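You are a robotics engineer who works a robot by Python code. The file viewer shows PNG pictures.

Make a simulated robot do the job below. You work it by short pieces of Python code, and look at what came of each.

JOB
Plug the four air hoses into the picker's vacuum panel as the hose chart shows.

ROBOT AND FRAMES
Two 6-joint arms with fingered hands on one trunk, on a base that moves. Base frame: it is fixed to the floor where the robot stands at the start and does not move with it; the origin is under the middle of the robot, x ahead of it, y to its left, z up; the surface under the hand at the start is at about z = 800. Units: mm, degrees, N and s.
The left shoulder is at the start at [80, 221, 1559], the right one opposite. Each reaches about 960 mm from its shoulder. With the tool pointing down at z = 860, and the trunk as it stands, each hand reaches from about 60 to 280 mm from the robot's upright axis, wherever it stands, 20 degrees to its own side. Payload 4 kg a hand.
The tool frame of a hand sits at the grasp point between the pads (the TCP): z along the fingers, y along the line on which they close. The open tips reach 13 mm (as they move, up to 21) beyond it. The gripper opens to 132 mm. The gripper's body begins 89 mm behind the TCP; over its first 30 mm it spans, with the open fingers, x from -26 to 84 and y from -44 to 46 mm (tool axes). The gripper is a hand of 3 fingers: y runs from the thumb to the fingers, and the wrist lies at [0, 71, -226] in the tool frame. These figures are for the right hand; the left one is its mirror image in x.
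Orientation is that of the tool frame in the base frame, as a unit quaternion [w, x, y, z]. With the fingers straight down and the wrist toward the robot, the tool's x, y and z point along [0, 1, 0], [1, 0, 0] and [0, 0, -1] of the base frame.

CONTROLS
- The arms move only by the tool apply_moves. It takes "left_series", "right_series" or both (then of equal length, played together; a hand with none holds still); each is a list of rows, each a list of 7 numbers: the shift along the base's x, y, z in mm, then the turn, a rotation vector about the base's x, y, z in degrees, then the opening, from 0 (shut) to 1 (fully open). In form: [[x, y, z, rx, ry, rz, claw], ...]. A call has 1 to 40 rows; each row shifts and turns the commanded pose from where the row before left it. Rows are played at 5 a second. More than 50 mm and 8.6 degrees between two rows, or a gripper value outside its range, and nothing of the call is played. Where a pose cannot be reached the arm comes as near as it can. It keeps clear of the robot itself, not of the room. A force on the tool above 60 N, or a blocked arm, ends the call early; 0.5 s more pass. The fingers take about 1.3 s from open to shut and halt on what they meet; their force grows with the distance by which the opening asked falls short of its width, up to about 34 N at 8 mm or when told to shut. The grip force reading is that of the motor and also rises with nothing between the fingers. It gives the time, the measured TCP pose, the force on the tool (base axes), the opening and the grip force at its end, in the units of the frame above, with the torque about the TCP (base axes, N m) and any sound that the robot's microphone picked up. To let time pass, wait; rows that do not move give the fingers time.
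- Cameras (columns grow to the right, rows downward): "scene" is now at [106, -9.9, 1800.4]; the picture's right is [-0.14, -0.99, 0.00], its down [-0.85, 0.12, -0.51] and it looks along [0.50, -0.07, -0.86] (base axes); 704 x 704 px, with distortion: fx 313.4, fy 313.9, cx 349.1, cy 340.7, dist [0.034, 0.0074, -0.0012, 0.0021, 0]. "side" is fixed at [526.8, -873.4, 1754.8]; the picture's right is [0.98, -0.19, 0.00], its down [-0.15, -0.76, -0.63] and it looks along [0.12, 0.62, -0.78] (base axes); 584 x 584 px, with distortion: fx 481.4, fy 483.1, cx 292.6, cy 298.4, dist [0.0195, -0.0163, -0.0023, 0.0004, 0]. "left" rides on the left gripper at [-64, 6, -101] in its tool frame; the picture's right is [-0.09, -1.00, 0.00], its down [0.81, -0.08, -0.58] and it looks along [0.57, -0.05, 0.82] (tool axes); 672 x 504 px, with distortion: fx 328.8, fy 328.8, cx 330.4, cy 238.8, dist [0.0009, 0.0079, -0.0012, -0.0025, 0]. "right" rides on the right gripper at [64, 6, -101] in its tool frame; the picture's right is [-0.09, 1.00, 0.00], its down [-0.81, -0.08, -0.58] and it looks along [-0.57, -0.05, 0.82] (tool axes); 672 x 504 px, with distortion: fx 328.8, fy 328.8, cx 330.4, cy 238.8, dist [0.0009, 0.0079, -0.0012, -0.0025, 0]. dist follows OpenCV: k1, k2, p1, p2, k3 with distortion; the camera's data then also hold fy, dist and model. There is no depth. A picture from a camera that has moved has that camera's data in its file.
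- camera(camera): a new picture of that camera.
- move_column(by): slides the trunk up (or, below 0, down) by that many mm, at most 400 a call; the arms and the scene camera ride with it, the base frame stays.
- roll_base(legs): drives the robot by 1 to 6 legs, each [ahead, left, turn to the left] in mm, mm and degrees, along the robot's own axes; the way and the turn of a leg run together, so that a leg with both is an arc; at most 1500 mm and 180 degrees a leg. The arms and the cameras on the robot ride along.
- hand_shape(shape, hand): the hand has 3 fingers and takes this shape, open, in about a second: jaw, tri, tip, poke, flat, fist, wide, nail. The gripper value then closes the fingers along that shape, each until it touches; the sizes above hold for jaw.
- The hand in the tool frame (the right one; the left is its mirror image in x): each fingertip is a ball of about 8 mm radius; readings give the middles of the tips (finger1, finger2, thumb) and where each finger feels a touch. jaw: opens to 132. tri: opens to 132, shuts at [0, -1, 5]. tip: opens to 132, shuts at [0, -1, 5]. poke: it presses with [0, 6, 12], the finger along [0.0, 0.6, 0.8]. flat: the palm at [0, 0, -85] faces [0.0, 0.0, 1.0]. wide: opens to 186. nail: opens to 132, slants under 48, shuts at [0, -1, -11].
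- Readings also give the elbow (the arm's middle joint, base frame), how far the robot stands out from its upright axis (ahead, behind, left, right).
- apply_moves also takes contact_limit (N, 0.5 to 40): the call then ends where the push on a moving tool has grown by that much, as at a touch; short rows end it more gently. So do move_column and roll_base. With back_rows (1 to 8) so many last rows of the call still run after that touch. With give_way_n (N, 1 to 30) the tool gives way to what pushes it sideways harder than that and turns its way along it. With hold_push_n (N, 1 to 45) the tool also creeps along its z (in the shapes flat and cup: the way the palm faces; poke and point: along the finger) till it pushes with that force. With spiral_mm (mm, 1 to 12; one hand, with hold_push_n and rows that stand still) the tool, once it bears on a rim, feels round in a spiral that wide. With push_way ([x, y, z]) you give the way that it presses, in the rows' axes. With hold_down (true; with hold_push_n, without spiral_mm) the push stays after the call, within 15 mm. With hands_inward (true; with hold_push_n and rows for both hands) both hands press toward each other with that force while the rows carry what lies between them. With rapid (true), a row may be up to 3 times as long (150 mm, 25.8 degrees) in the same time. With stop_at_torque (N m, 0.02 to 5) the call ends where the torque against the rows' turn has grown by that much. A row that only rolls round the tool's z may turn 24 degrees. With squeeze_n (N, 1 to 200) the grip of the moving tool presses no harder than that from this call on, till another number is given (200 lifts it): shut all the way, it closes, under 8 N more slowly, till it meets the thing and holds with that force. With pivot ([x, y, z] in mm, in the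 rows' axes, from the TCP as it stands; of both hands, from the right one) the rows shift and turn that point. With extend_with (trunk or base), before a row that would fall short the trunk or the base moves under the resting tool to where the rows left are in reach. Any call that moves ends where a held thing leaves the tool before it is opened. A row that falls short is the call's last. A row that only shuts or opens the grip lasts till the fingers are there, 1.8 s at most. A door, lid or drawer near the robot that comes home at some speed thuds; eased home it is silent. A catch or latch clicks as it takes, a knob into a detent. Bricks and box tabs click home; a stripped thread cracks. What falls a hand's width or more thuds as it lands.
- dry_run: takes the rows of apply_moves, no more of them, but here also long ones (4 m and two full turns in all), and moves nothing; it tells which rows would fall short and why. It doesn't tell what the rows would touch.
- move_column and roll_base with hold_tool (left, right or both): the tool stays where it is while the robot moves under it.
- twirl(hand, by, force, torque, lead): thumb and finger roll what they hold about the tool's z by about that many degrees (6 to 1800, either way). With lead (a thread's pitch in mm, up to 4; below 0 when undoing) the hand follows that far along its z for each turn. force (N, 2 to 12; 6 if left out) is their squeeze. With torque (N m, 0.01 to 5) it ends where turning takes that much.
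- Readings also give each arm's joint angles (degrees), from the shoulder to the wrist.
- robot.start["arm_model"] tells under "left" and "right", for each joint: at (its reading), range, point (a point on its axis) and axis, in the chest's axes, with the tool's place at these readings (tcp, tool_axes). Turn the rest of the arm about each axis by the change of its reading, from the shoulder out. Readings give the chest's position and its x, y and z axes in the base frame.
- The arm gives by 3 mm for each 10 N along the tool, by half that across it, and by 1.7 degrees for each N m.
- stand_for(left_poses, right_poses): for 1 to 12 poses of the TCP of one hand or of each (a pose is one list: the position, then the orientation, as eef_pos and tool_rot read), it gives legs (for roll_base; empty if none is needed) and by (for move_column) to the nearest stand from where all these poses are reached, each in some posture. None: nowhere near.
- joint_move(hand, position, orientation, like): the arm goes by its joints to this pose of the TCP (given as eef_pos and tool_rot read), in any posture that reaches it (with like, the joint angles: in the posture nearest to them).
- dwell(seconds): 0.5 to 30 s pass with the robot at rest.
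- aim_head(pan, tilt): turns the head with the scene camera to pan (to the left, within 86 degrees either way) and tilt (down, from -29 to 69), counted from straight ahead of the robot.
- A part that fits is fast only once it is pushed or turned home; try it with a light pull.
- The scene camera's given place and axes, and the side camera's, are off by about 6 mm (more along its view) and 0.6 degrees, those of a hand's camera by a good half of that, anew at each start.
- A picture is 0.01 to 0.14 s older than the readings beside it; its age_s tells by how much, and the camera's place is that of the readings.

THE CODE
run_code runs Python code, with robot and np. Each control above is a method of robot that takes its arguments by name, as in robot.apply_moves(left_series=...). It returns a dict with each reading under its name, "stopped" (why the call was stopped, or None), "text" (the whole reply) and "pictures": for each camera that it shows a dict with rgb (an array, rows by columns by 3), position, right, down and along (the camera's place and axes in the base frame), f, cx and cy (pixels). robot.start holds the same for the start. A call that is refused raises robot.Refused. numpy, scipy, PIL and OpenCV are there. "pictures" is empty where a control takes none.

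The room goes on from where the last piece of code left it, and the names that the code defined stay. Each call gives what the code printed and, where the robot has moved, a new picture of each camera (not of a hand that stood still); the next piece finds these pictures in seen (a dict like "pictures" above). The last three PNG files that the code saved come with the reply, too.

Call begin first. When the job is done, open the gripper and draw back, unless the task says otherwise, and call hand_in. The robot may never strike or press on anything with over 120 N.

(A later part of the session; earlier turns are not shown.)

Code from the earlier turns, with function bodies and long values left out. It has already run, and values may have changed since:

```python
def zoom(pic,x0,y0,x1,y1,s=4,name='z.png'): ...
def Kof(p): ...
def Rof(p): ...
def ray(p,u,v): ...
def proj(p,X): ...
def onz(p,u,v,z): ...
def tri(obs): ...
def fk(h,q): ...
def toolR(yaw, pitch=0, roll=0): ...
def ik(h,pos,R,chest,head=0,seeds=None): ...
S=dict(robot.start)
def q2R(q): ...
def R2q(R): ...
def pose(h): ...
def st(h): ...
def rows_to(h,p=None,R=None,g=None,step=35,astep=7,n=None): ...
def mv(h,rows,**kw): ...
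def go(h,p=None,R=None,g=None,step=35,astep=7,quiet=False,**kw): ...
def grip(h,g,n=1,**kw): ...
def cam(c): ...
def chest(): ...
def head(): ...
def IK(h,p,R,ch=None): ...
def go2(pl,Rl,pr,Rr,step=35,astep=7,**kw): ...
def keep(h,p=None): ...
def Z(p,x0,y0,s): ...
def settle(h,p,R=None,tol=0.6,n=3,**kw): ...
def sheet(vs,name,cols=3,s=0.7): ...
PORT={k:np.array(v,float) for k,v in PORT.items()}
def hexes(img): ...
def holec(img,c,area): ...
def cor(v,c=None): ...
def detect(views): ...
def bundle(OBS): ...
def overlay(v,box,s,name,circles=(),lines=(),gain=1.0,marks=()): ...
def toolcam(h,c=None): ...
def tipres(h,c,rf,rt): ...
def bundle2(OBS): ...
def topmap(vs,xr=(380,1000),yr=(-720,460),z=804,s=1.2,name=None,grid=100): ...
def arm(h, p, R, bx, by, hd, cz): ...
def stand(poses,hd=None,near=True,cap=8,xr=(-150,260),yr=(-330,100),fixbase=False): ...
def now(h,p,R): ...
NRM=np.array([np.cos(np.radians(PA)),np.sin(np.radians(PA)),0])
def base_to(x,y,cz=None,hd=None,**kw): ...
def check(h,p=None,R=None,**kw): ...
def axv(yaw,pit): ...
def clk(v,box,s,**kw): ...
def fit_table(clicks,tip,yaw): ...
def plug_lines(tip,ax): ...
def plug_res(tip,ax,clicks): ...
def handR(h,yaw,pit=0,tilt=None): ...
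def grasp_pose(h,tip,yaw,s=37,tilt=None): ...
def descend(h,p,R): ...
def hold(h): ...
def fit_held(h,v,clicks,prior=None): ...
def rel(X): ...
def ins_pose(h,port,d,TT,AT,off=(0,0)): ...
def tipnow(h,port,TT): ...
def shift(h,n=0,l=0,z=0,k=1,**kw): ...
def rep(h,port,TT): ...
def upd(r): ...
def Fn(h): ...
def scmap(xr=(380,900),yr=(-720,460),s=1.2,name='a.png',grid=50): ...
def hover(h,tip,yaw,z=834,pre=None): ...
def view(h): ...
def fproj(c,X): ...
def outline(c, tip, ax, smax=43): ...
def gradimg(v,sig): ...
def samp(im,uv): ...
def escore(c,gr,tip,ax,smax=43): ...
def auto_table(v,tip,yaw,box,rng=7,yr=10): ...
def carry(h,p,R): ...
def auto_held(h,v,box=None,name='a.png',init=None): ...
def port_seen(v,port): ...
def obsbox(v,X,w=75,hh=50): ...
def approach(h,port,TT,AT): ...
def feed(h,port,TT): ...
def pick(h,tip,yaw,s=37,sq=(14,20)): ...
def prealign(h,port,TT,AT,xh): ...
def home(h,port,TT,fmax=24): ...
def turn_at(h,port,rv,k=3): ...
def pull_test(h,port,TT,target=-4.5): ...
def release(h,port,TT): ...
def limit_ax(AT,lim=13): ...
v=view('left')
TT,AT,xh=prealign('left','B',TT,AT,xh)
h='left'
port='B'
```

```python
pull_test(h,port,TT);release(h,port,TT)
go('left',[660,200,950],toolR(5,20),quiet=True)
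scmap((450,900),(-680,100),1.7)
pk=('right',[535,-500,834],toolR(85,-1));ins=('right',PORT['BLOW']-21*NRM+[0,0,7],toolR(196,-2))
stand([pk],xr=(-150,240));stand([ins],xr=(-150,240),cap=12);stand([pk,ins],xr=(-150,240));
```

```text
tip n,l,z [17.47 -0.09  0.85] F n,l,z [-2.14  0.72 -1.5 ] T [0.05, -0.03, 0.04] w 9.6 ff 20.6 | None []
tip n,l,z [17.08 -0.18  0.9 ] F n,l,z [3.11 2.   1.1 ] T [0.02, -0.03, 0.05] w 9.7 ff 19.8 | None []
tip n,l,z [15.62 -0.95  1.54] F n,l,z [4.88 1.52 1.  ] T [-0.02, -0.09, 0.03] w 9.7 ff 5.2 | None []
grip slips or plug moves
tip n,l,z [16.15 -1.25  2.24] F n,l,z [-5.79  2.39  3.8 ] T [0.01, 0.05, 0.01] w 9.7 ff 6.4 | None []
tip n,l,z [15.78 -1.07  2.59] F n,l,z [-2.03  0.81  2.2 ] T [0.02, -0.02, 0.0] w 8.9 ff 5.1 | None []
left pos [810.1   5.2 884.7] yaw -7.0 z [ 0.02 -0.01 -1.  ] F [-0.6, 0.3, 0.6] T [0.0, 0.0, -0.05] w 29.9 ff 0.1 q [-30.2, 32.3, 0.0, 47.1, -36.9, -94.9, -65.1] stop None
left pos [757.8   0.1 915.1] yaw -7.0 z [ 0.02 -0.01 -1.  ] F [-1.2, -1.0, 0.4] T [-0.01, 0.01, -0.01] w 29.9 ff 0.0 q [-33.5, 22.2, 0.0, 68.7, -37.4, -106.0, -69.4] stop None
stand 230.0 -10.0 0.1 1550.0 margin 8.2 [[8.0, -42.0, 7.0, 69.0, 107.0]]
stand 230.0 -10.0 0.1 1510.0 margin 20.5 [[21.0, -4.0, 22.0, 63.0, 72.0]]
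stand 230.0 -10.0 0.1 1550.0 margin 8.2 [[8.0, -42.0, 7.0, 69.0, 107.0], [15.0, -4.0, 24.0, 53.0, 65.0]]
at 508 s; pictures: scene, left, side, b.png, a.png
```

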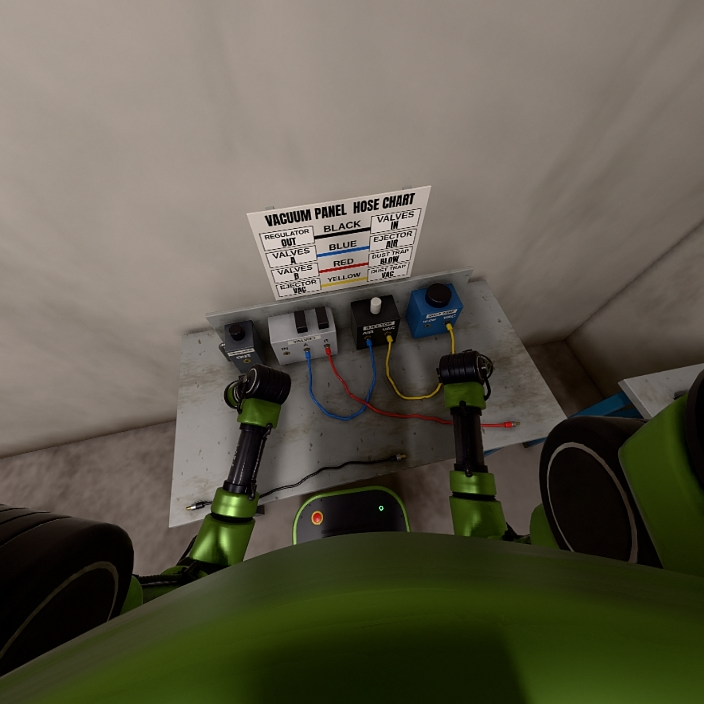

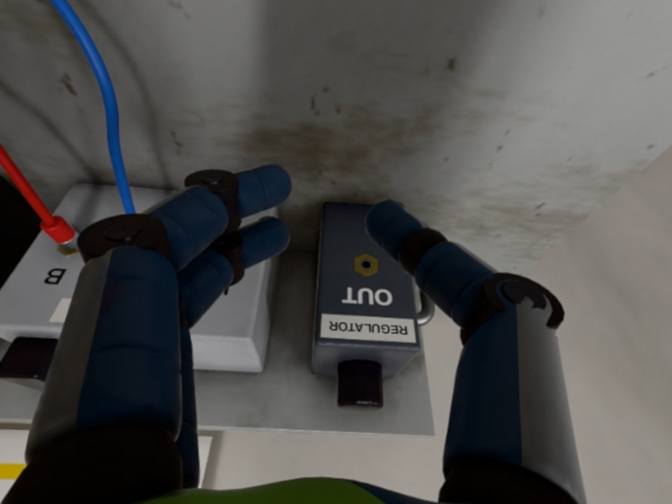

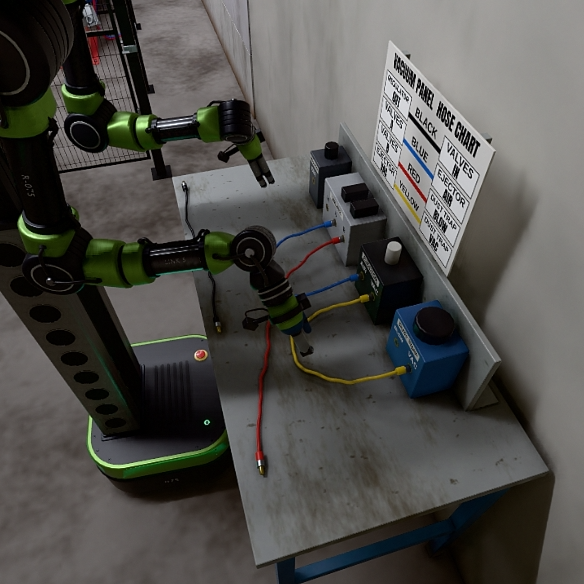

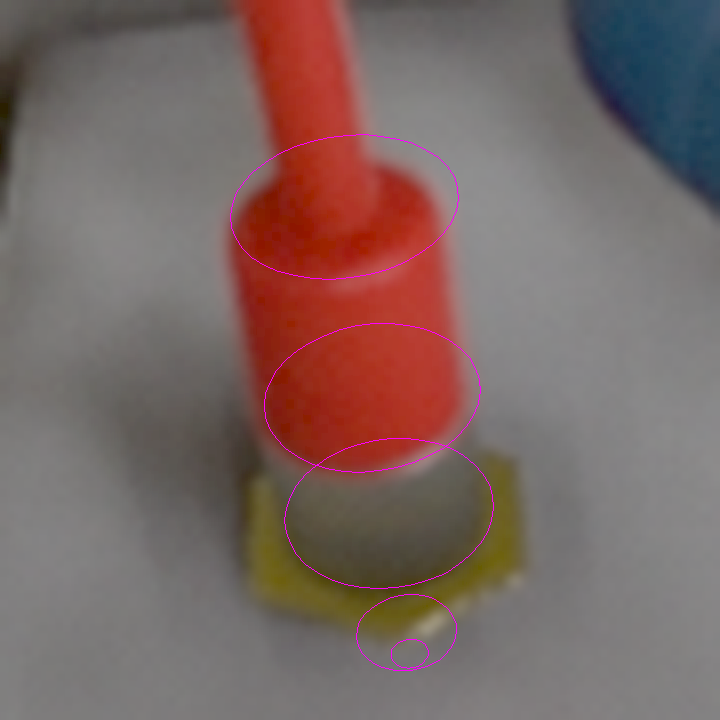

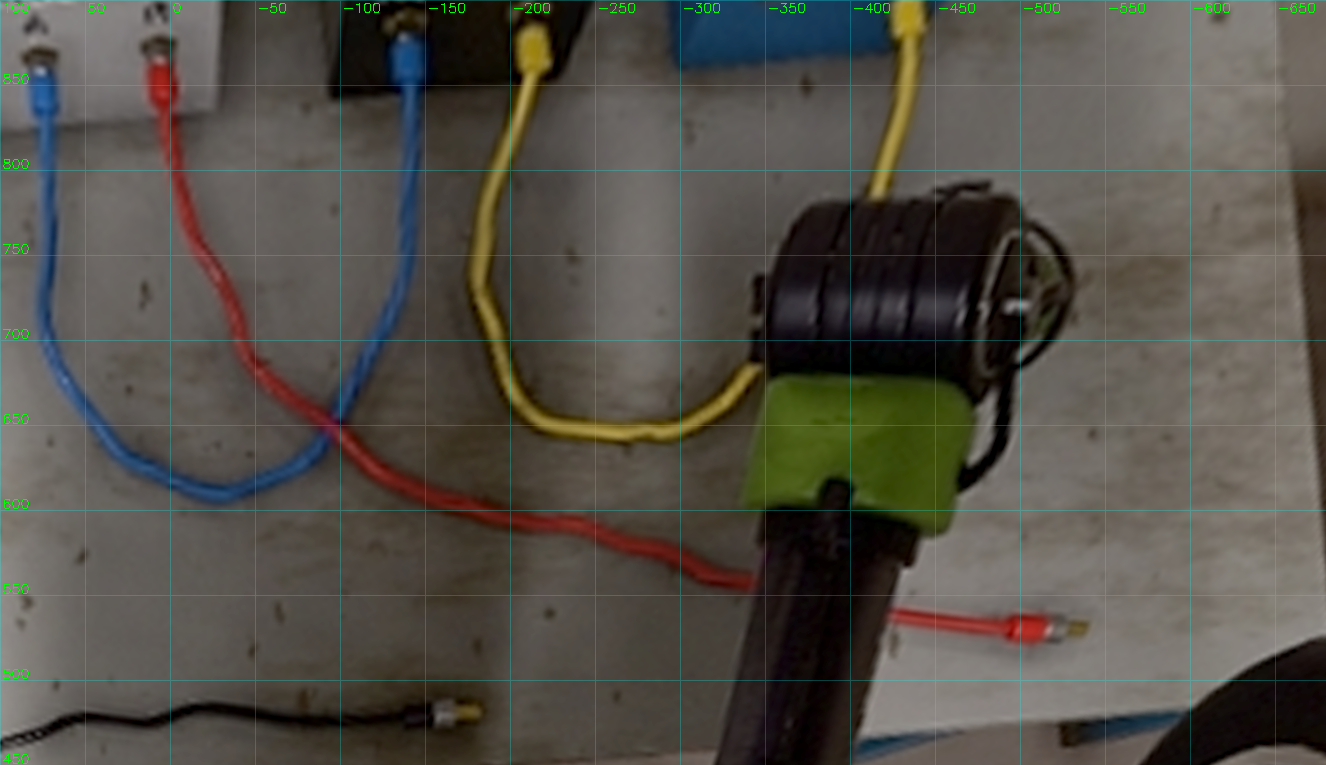

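```python
base_to(*S['robot x, y, heading'][:2],1570)
go('right',[580,-460,890],toolR(160,-8),quiet=True)
v,box=hover('right',(530,-540),-90)
tip,yaw=auto_table(v,(530,-540),-90,box)
```

```text
base [227.4, -8.4, 0.1] [231.3, -7.6, 1569.6] None
every row is in reach
every row is in reach
right pos [ 530.3 -504.9  834. ] yaw 89.8 z [-0.01 -0.02 -1.  ] F [0.2, -0.5, 0.6] T [-0.01, 0.01, -0.01] w 37.1 ff 0.0 q [43.9, 7.3, 0.0, 64.6, -27.4, -101.7, -41.1] stop None
plug [ 533.26 -540.34  -90.47] score 1.2659182604417754
at 515 s; pictures: scene, right, left, side, a.png
```

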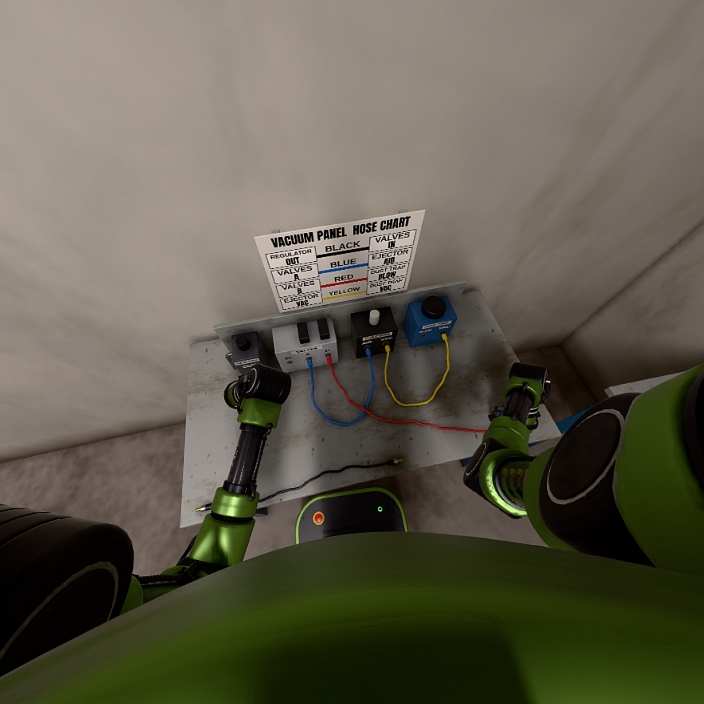

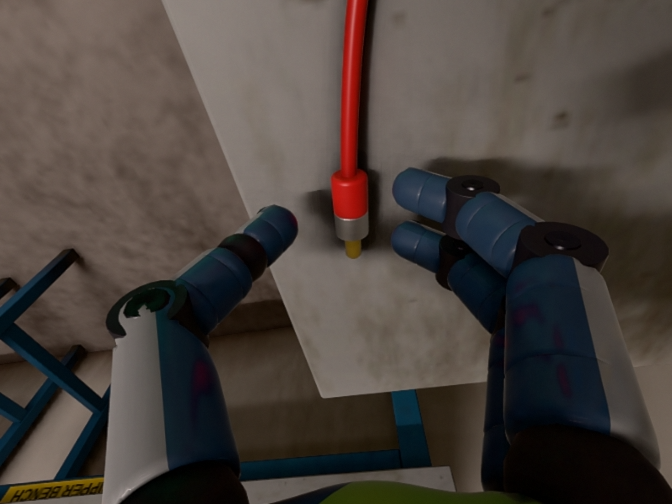

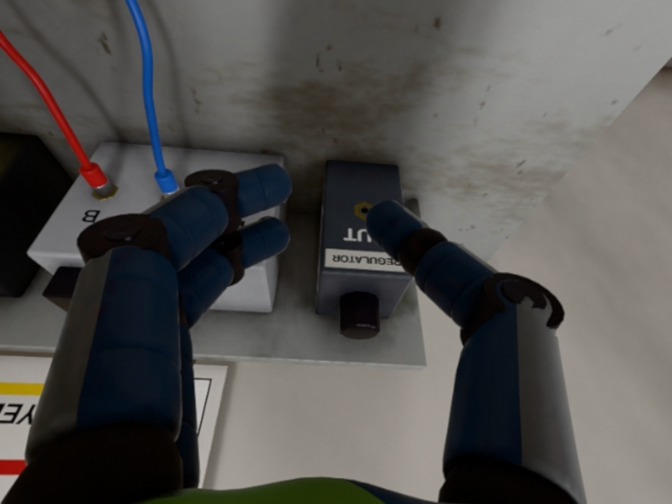

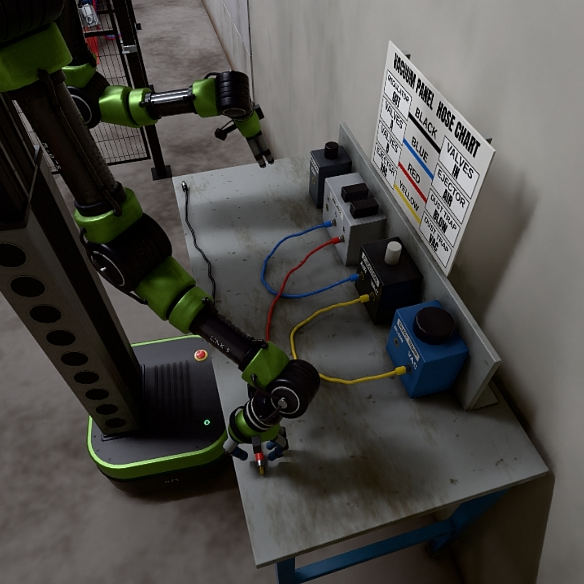

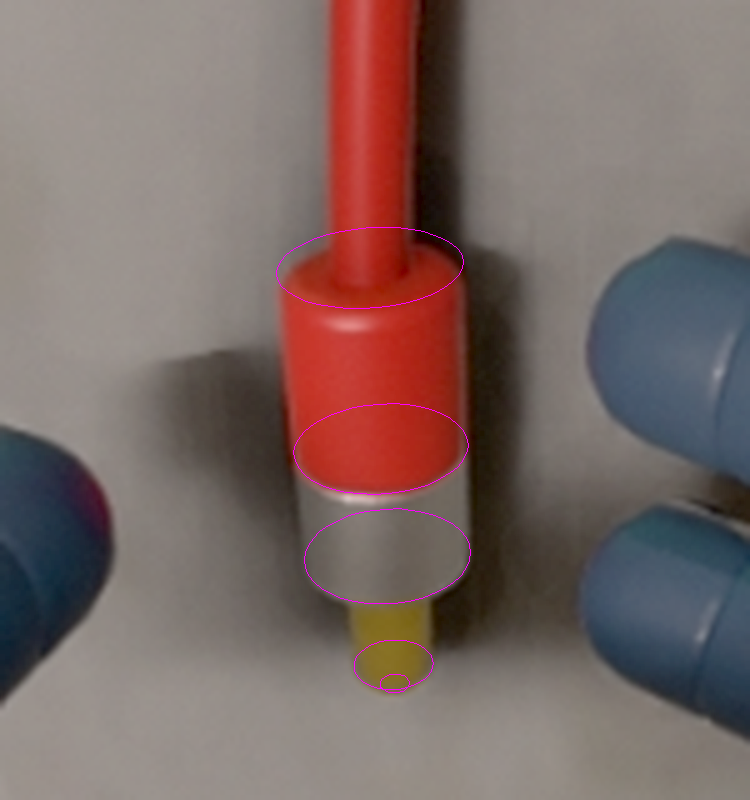

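```python
res=pick('right',tip,yaw,s=37.5)
```

```text
right pos [ 532.7 -503.8  815.1] yaw 89.2 z [-0.   -0.02 -1.  ] F [0.2, 0.9, 5.7] T [0.09, 0.07, 0.03] w 30.2 ff 0.1 q [43.7, 9.3, 0.0, 58.4, -26.5, -98.0, -38.6] stop None
plug [ 533.51 -541.44  -90.36] score 1.2339515902239162
err [-0.05  1.05  0.  ]
right pos [ 532.3 -502.8  813.8] yaw 89.2 z [ 0.   -0.02 -1.  ] F [0.9, 0.5, 2.3] T [0.04, -0.05, 0.0] w 12.7 ff 9.6 q [43.7, 9.2, 0.0, 58.5, -26.5, -98.0, -38.5] stop None
w 12.7 ff 9.6 tips [[12.6, 14.6, 5.6], [-11.4, 14.2, 5.1], [-0.2, -12.8, 3.6]] touch [[10.0, 10.9, 8.9], [-11.4, 7.9, 6.8], [-0.7, -5.5, 4.8]] stop None
w 12.7 ff 7.0 tips [[12.6, 14.6, 5.6], [-11.4, 14.2, 5.1], [-0.2, -12.8, 3.6]] touch [[5.5, 10.4, 5.0], [-11.0, 7.2, 6.2], [-1.0, -6.5, 5.3]] stop None
right pos [ 531.8 -504.1  825.4] yaw 89.2 z [ 0.   -0.02 -1.  ] F [0.2, -0.4, -0.2] T [0.0, 0.01, 0.01] w 11.7 ff 14.1 q [43.8, 8.1, 0.0, 62.3, -26.8, -100.3, -39.8] stop None
w 11.7 ff 14.1 tips [[11.9, 13.3, 4.7], [-11.4, 14.2, 5.1], [-0.1, -12.3, 2.5]] touch [[6.1, 10.9, 4.9], [-10.6, 8.0, 6.2], [-1.6, -6.3, 4.0]] stop None
held [38.   -3.51  7.11 -8.68  0.82] mid [-1.43  2.08  6.58] score 1.1080245920766845 [np.float64(1.108), np.float64(1.107), np.float64(1.108), np.float64(1.108), np.float64(1.108)]
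at 525 s; pictures: scene, right, side, a.png, b.png
```

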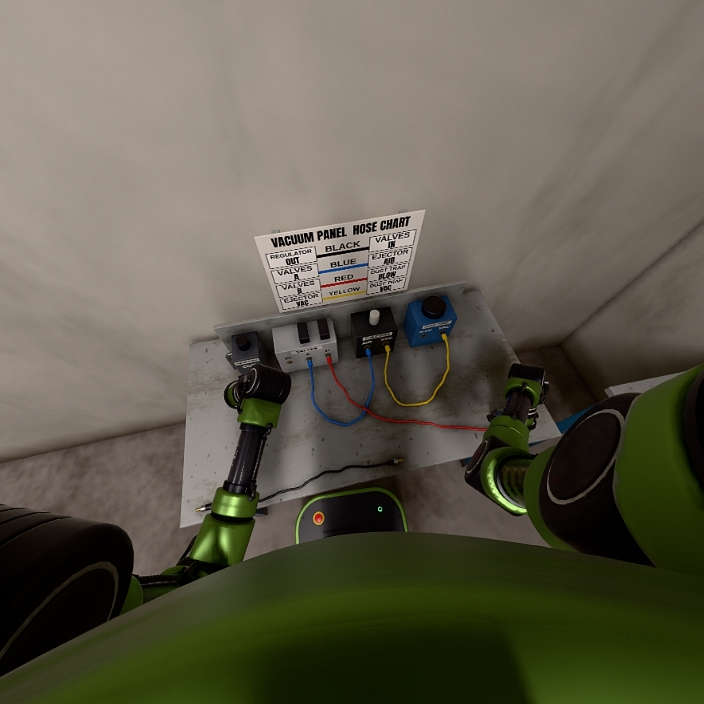

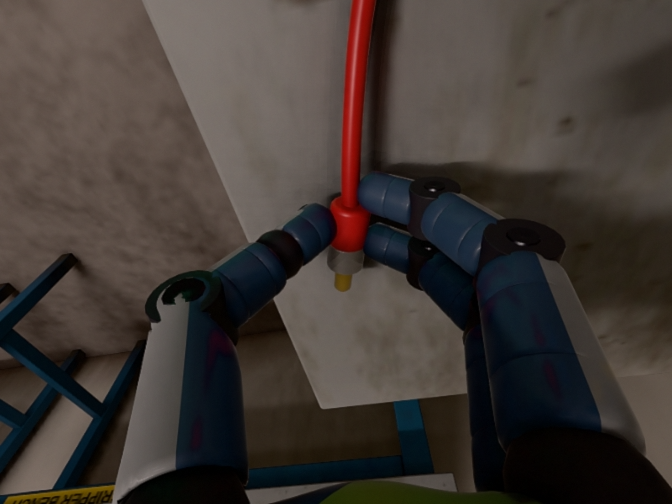

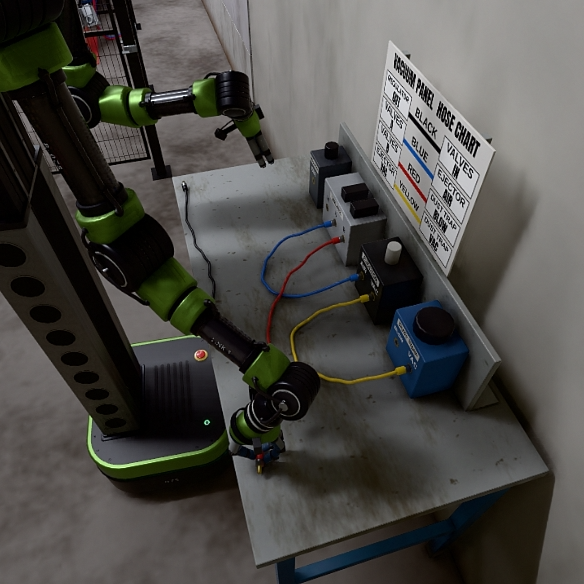

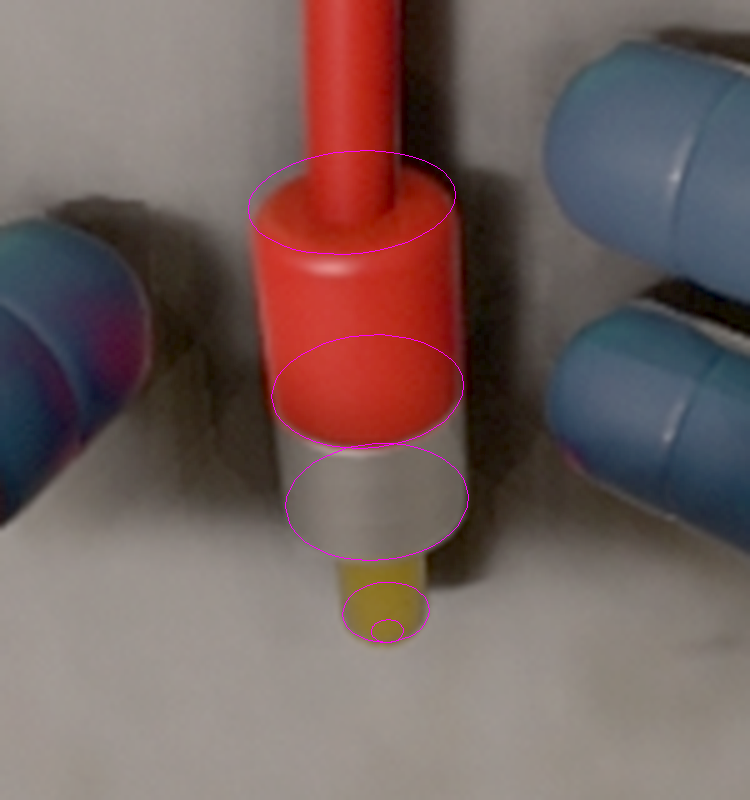

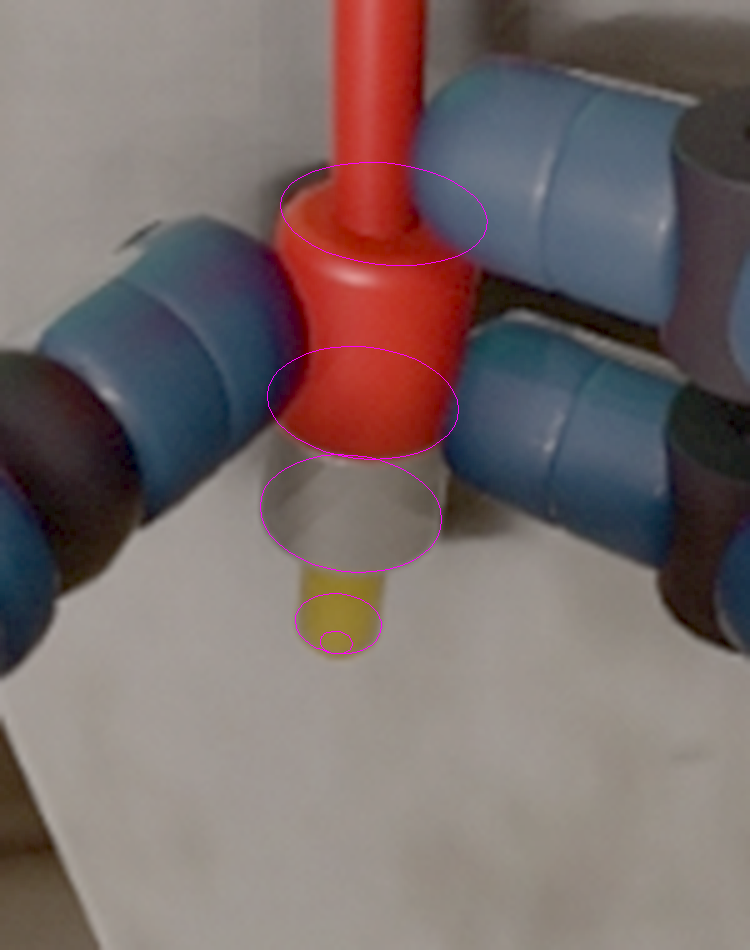

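```python
h='right';port='BLOW'
if carry(h,[620,-440,862],toolR(125,-1)) and carry(h,[720,-360,886],toolR(170,-1)) and carry(h,[800,-343,882],toolR(194,-2)):
    upd(robot.move_column(by=-50,hold_tool='both'));print(chest(),S['stopped'])
    upd(robot.dwell(seconds=0.6));v=view(h)
    TT,AT,xh=auto_held(h,v);port_seen(v,port);print(now(h,*ins_pose(h,port,-18,TT,AT)))
    TT,AT,xh=prealign(h,port,TT,AT,xh)
    approach(h,port,TT,limit_ax(AT))
```

```text
[ 17. -24.   7.  70.  98.]
every row is in reach
right pos [ 619.6 -438.3  863. ] yaw 125.1 z [ 0.01 -0.01 -1.  ] F [0.6, -0.7, -0.7] T [0.02, -0.01, -0.03] w 11.7 ff 14.4 q [25.2, 5.6, 0.0, 72.0, -34.5, -98.1, -58.0] stop None
w 11.7 ff 14.4 tips [[11.9, 13.3, 4.7], [-11.4, 14.2, 5.1], [-0.1, -12.3, 2.5]] touch [[6.2, 11.6, 4.9], [-11.7, 8.2, 6.1], [-0.7, -5.9, 4.2]] stop None
[25. -8.  9. 71. 83.]
every row is in reach
right pos [ 720.2 -359.4  886.3] yaw 170.1 z [ 0.02 -0.   -1.  ] F [0.1, 0.3, -0.1] T [0.02, -0.01, 0.01] w 11.7 ff 13.7 q [9.2, 7.7, 0.0, 73.6, -40.1, -83.1, -82.6] stop None
w 11.7 ff 13.7 tips [[11.9, 13.3, 4.7], [-11.4, 14.2, 5.1], [-0.1, -12.3, 2.5]] touch [[5.8, 11.4, 5.7], [-10.8, 8.4, 6.2], [-1.4, -6.0, 3.1]] stop None
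[19. -6. 17. 59. 66.]
every row is in reach
right pos [ 802.8 -346.2  879. ] yaw -166.0 z [ 0.03  0.01 -1.  ] F [-0.6, 0.0, -0.3] T [0.01, 0.03, 0.02] w 11.7 ff 13.8 q [6.9, 16.7, 0.0, 60.1, -40.8, -65.5, -95.8] stop None
w 11.7 ff 13.8 tips [[11.9, 13.3, 4.7], [-11.4, 14.2, 5.1], [-0.1, -12.3, 2.5]] touch [[6.0, 10.4, 4.6], [-11.0, 8.0, 5.8], [-1.6, -5.7, 3.7]] stop None
[ 231.1   -6.4 1523.6] None
held [37.79 -3.54  6.83 -8.14  1.08] mid [-1.17  1.69  6.14] score 0.9793066061843836 [np.float64(0.979), np.float64(0.979), np.float64(0.979), np.float64(0.979), np.float64(0.979)]
port seen - model: l,z 0.06 0.58
[17. -4. 24. 57. 71.]
held [38.06 -3.65  6.65 -8.38  0.35] mid [-1.45  1.75  6.43] score 0.9374204166780448 [np.float64(0.937)]
[22. -5. 18. 66. 73.] [18. -4. 24. 57. 71.]
port seen - model: l,z 0.58 0.26
port seen - model: l,z -1.22 -1.33
port seen - model: l,z 0.58 -0.08
port seen - model: l,z 0.94 -0.25
[[ 7.07  1.5  -0.04]
 [ 8.11  2.13 -0.23]
 [ 7.17  0.73 -0.31]
 [ 7.89  1.33 -0.49]]
tip n,l,z [-3.63  0.99  0.17] F n,l,z [-0.27 -0.68 -0.1 ] T [-0.01, 0.01, 0.0] w 11.7 ff 13.6 | None []
at 544 s; pictures: scene, right, side, b.png, a.png
```

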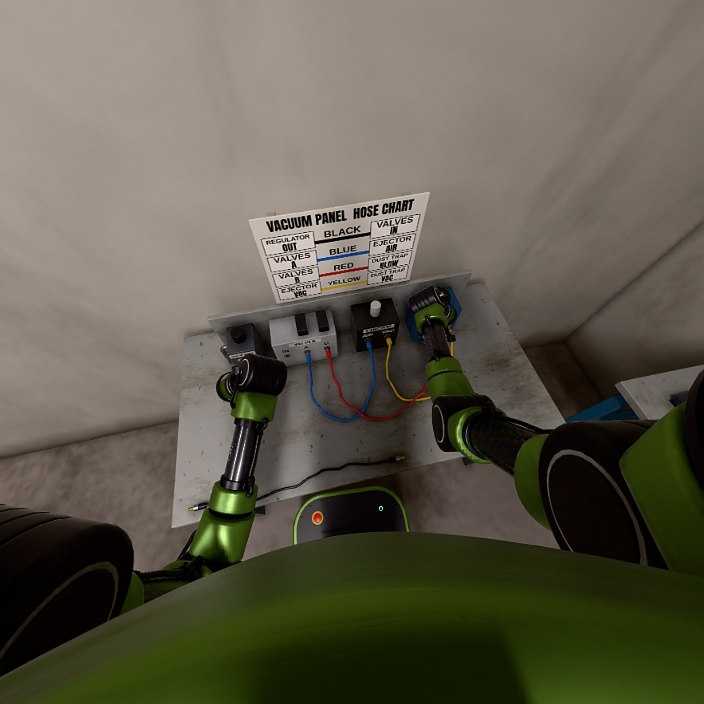

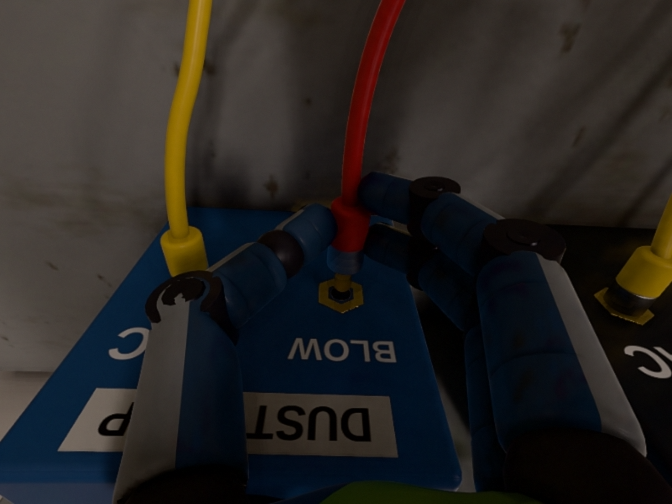

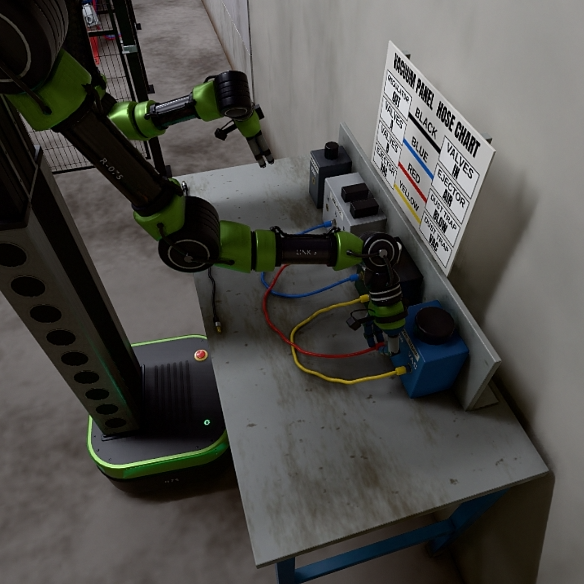

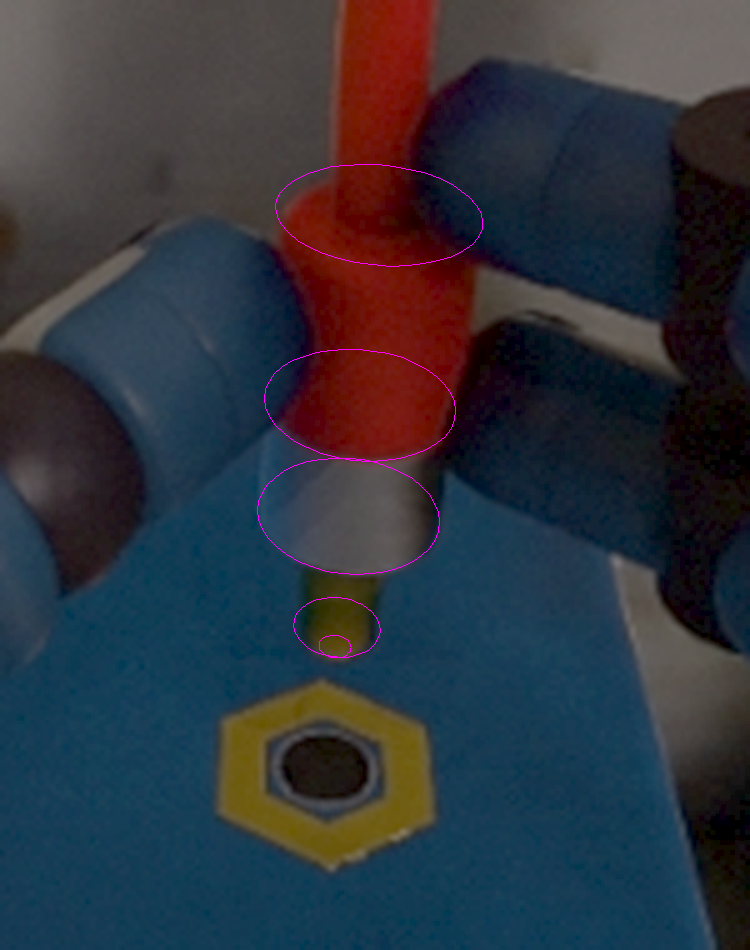

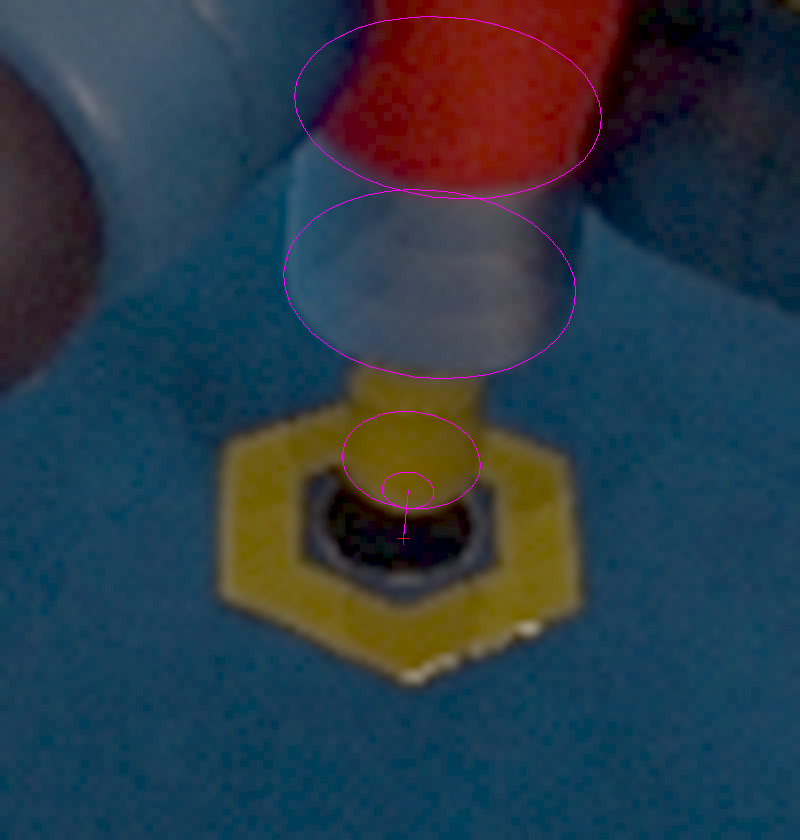

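```python
shift(h,0,-0.2,-0.3)
feed(h,port,TT)
if tipnow(h,port,TT)[0]>5.5:
    turn_at(h,port,[0,0,1.0],k=1);rep(h,port,TT)
    ok=home(h,port,TT,fmax=21)
```

```text
tip n,l,z [-0.81  0.01  0.67] F n,l,z [ 0.24 -0.63 -0.3 ] T [0.03, -0.01, 0.01] w 11.7 ff 13.9 | None []
tip n,l,z [2.73 1.26 0.57] F n,l,z [-0.91 -1.02 -1.5 ] T [-0.01, 0.01, -0.02] w 11.7 ff 13.9 | None []
tip n,l,z [ 4.13  0.32 -0.11] F n,l,z [-2.23  0.83  0.3 ] T [0.01, -0.02, -0.03] w 11.8 ff 19.9 | None []
tip n,l,z [ 5.82 -0.85  0.09] F n,l,z [-5.22  0.02 -0.3 ] T [-0.01, 0.0, 0.05] w 12.0 ff 20.1 | None []
tip n,l,z [8.92 0.05 0.09] F n,l,z [-6.68  0.57  0.2 ] T [0.02, -0.01, 0.04] w 12.1 ff 19.7 | None []
tip n,l,z [9.13 0.13 0.09] F n,l,z [-6.68  0.57  1.7 ] T [-0.01, -0.02, 0.08] w 12.1 ff 19.8 | None []
w 12.1 ff 19.8 tips [[11.9, 13.3, 4.7], [-11.4, 14.2, 5.1], [0.0, -10.8, 1.4]] touch [[6.1, 11.1, 4.6], [-9.7, 9.1, 5.7], [-1.2, -5.2, 4.1]] stop None
tip n,l,z [9.13 0.14 0.01] F n,l,z [-6.37 -0.37  1.2 ] T [0.01, -0.03, 0.01] w 12.1 ff 20.7 | None []
tip n,l,z [11.14 -0.87  0.41] F n,l,z [-8.32  0.23  1.4 ] T [0.01, -0.03, 0.04] w 12.1 ff 19.7 | None []
tip n,l,z [11.28 -0.17 -2.14] F n,l,z [-10.87  -0.12   1.6 ] T [-0.01, 0.01, 0.03] w 12.1 ff 20.1 | None []
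tip n,l,z [10.67 -0.1  -0.51] F n,l,z [-12.92   0.49   2.3 ] T [-0.02, -0.01, 0.07] w 12.1 ff 20.1 | None []
>> heard: snap
tip n,l,z [14.2  -1.15 -0.54] F n,l,z [-10.86  -1.03   0.9 ] T [0.04, -0.03, -0.01] w 12.1 ff 19.7 | None [('heard', 'snap')]
tip n,l,z [14.68 -1.2  -0.11] F n,l,z [-12.    -0.41   1.7 ] T [-0.03, 0.06, 0.01] w 12.1 ff 20.1 | None []
tip n,l,z [14.65  0.88 -2.16] F n,l,z [-13.54  -1.76   1.5 ] T [0.02, 0.09, 0.02] w 12.1 ff 19.7 | None []
w 12.1 ff 19.7 tips [[11.9, 13.3, 4.7], [-11.4, 14.2, 5.1], [-0.2, -9.6, 1.9]] touch [[5.6, 11.9, 5.3], [-10.3, 9.4, 4.8], [-1.5, -5.1, 4.0]] stop None
SNAPPED True
at 555 s; pictures: scene, right, side, b.png, a.png
```

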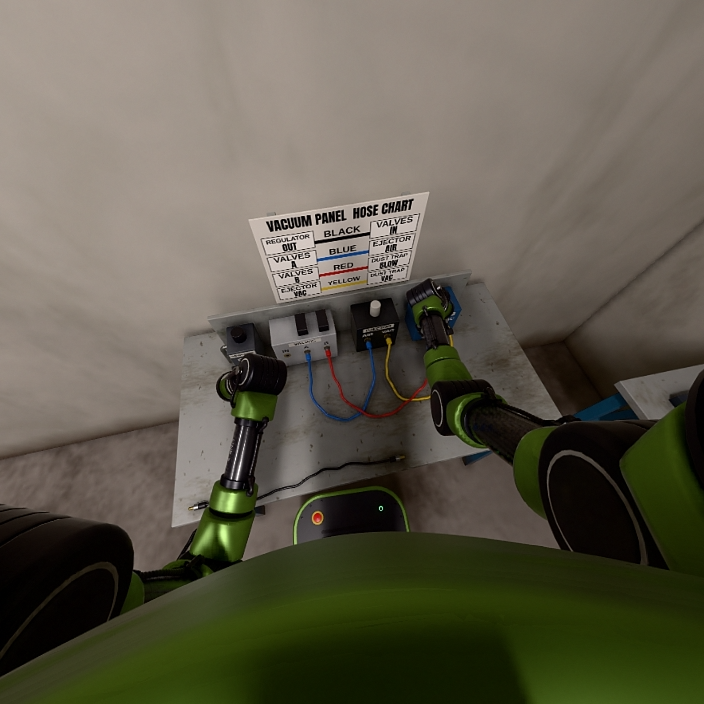

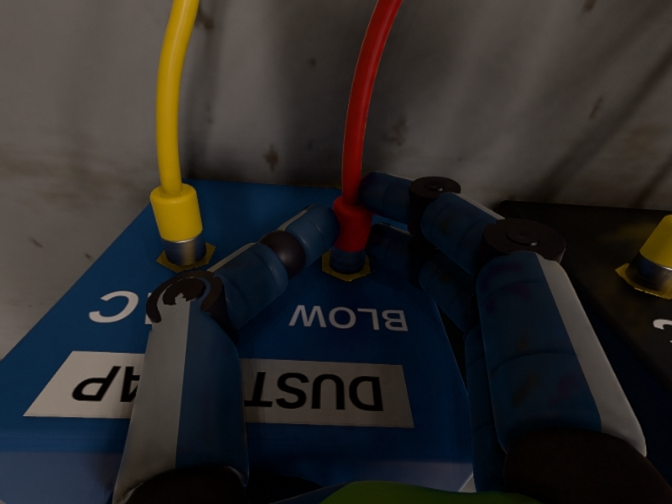

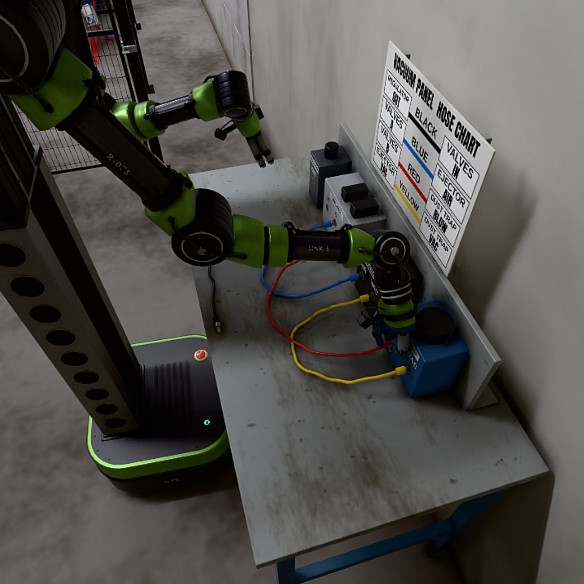

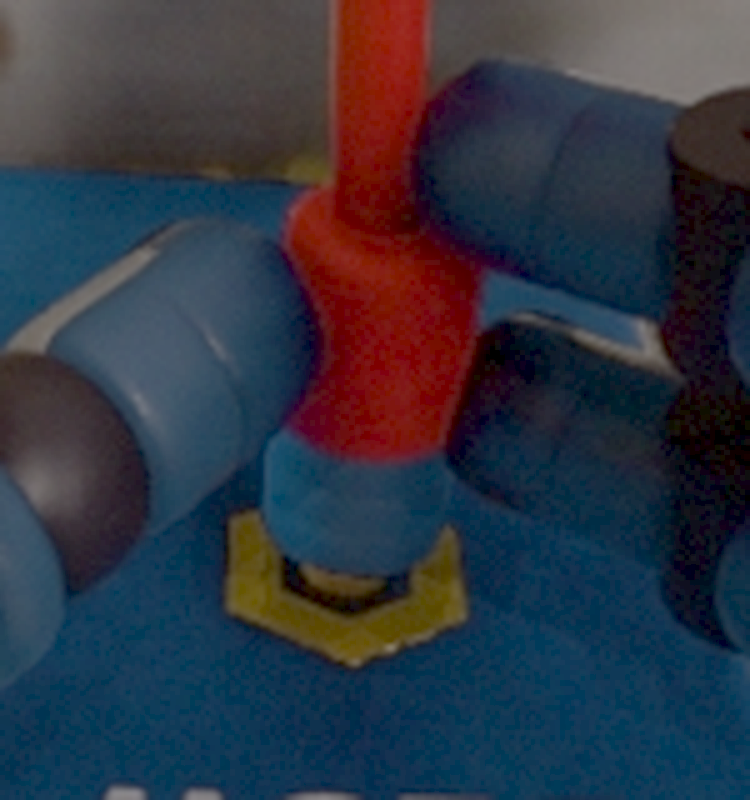

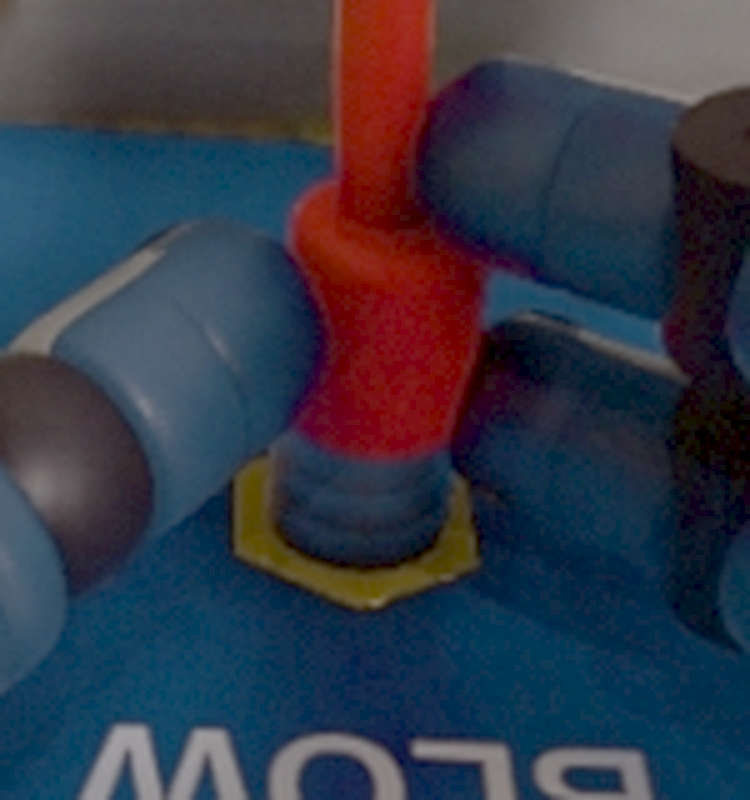

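```python
pull_test(h,port,TT);release(h,port,TT)
go('right',[660,-300,960],toolR(185,-20),quiet=True)
scmap((360,700),(-250,500),1.8)
pk=('left',[432,382,834],toolR(90,1));ins=('left',PORT['OUT']-21*NRM+[0,0,7],toolR(-6,2))
stand([pk],xr=(-150,240),yr=(-330,0));stand([ins],xr=(-150,240),yr=(-330,0),cap=12);stand([pk,ins],xr=(-150,240),yr=(-330,0));
```

```text
tip n,l,z [14.3   0.83 -1.64] F n,l,z [-5.57 -1.45 -0.1 ] T [-0.04, 0.05, -0.01] w 12.1 ff 20.6 | None []
tip n,l,z [14.46 -1.28  1.02] F n,l,z [ 5.92  0.92 -1.2 ] T [0.01, 0.0, 0.04] w 11.8 ff 20.2 | None []
tip n,l,z [14.24  0.02  0.79] F n,l,z [-0.8   0.08  1.5 ] T [-0.01, -0.03, 0.03] w 11.7 ff 13.5 | None []
right pos [ 843.5 -336.6  880.9] yaw -164.9 z [ 0.01 -0.   -1.  ] F [0.1, -0.6, 0.2] T [0.03, 0.01, -0.02] w 30.8 ff 0.1 q [5.3, 22.1, 0.0, 60.4, -39.7, -70.9, -99.9] stop None
right pos [ 792.5 -341.9  913.9] yaw -164.9 z [ 0.01 -0.   -1.  ] F [0.4, 0.5, -0.3] T [0.01, -0.02, 0.02] w 30.6 ff 0.1 q [6.3, 12.4, 0.0, 79.7, -37.9, -77.8, -106.9] stop None
stand 230.0 -10.0 0.1 1550.0 margin 8.9 [[9.0, 40.0, -16.0, 92.0, 106.0]]
stand 230.0 -10.0 0.1 1520.0 margin 25.7 [[26.0, -3.0, 13.0, 73.0, 84.0]]
stand 230.0 -10.0 0.1 1550.0 margin 8.9 [[9.0, 40.0, -16.0, 92.0, 106.0], [22.0, -3.0, 14.0, 67.0, 80.0]]
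at 565 s; pictures: scene, right, side, b.png, a.png
```

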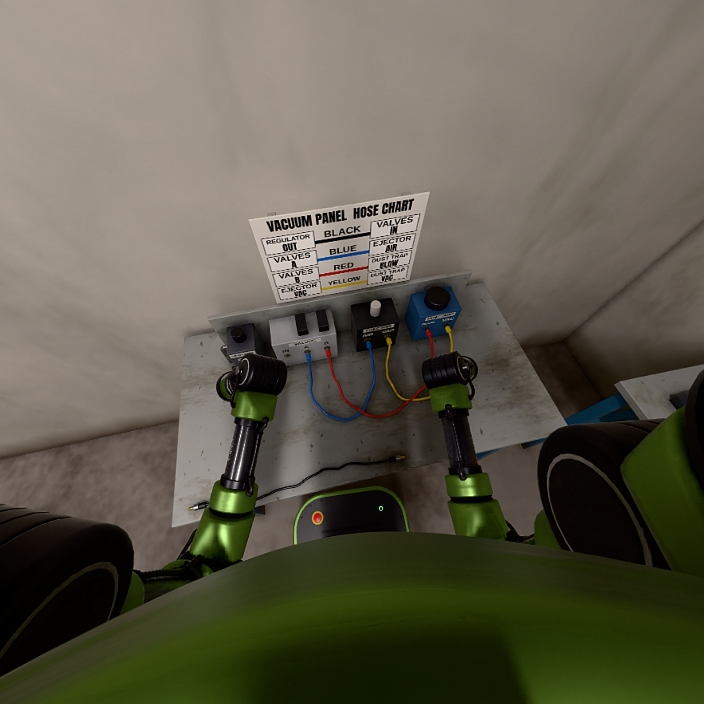

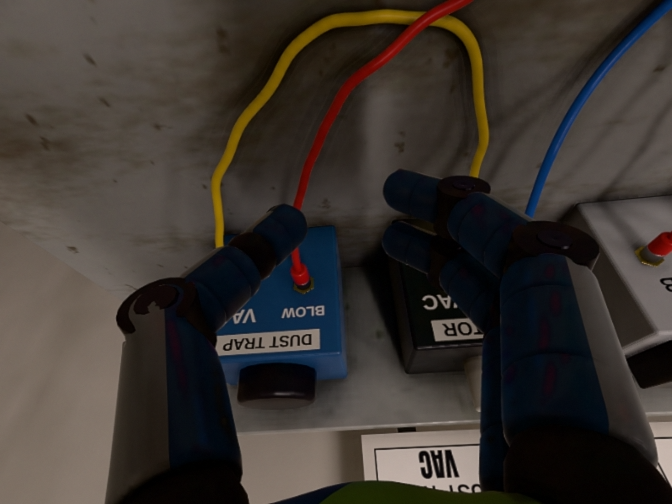

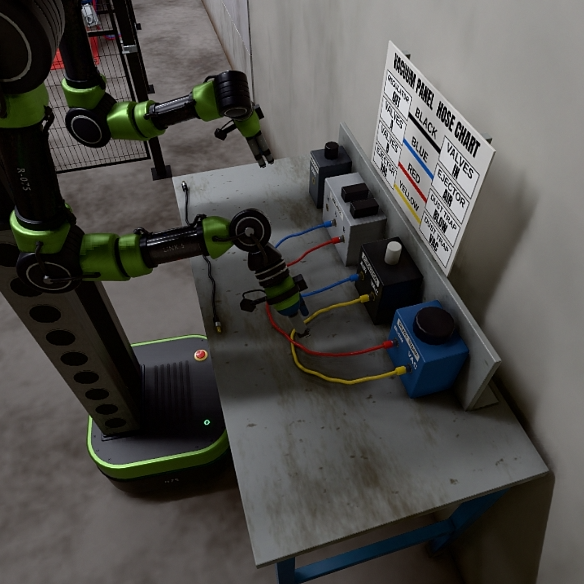

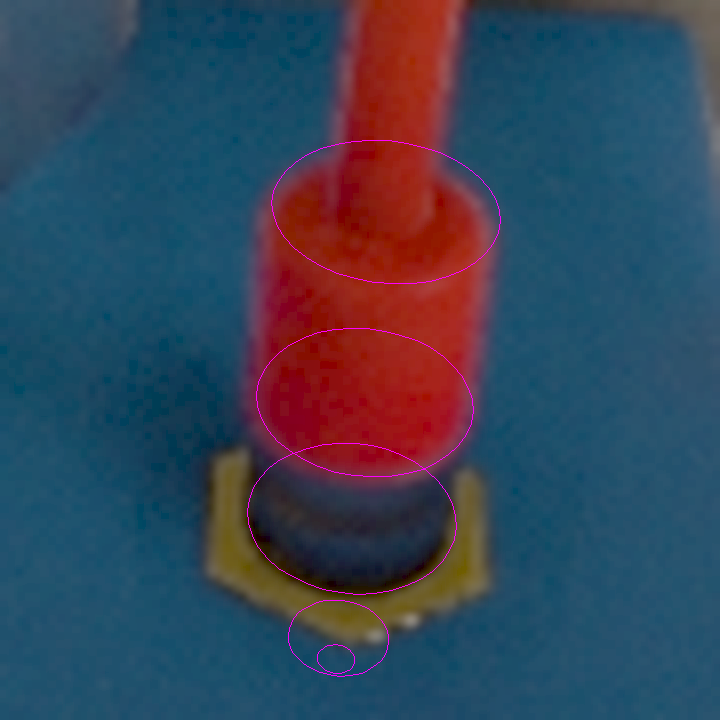

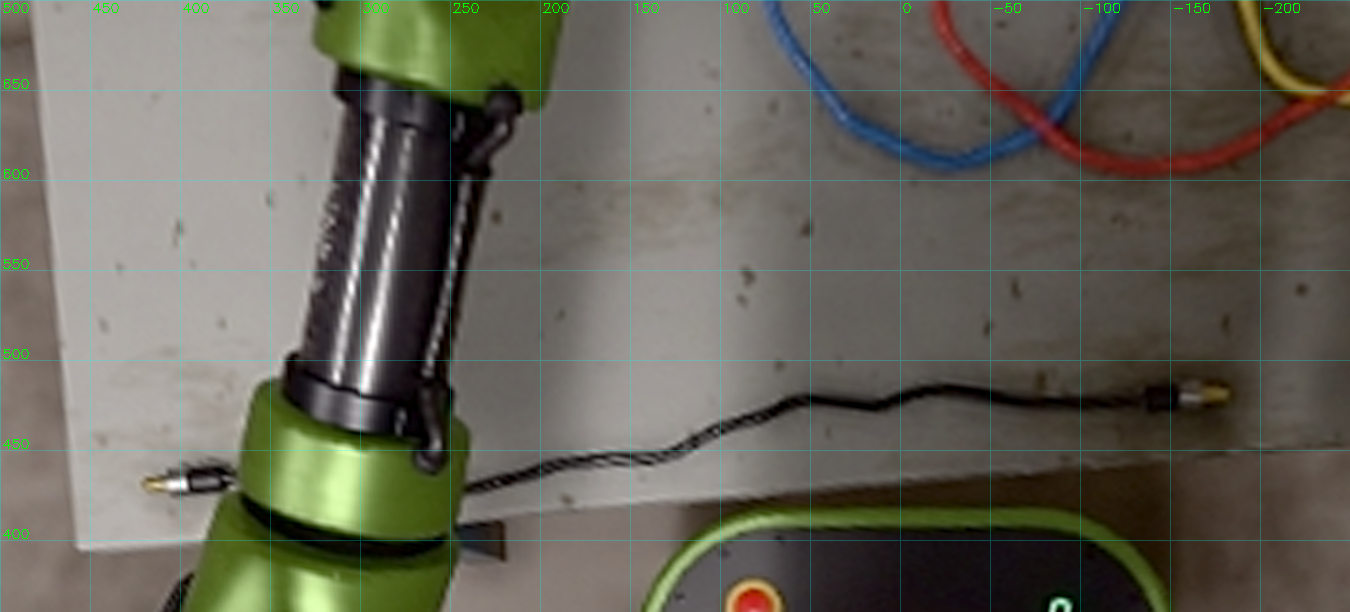

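```python
base_to(*S['robot x, y, heading'][:2],1578)
if check('left',[500,350,890],toolR(25,8)): go('left',[500,350,890],toolR(25,8),quiet=True)
v,box=hover('left',(430,421),95)
tip,yaw=auto_table(v,(430,421),95,box)
```

```text
base [227.4, -8.4, 0.1] [230.4, -6.9, 1572.1] None
every row is in reach
left hand would fall short: row 2, 3, 4 (row 2: the arm would meet the robot's body; short by 14.0 mm and 4.0 degrees; another posture of the arm reaches the last pose; with extend_with the robot looks for a place from which the rows are in reach)
Traceback (most recent call last):
  File "code85", line 4, in <module>
    v,box=hover('left',(430,421),95)
    ^^^^^
TypeError: cannot unpack non-iterable NoneType object
at 568 s; pictures: scene, right, left, side
```

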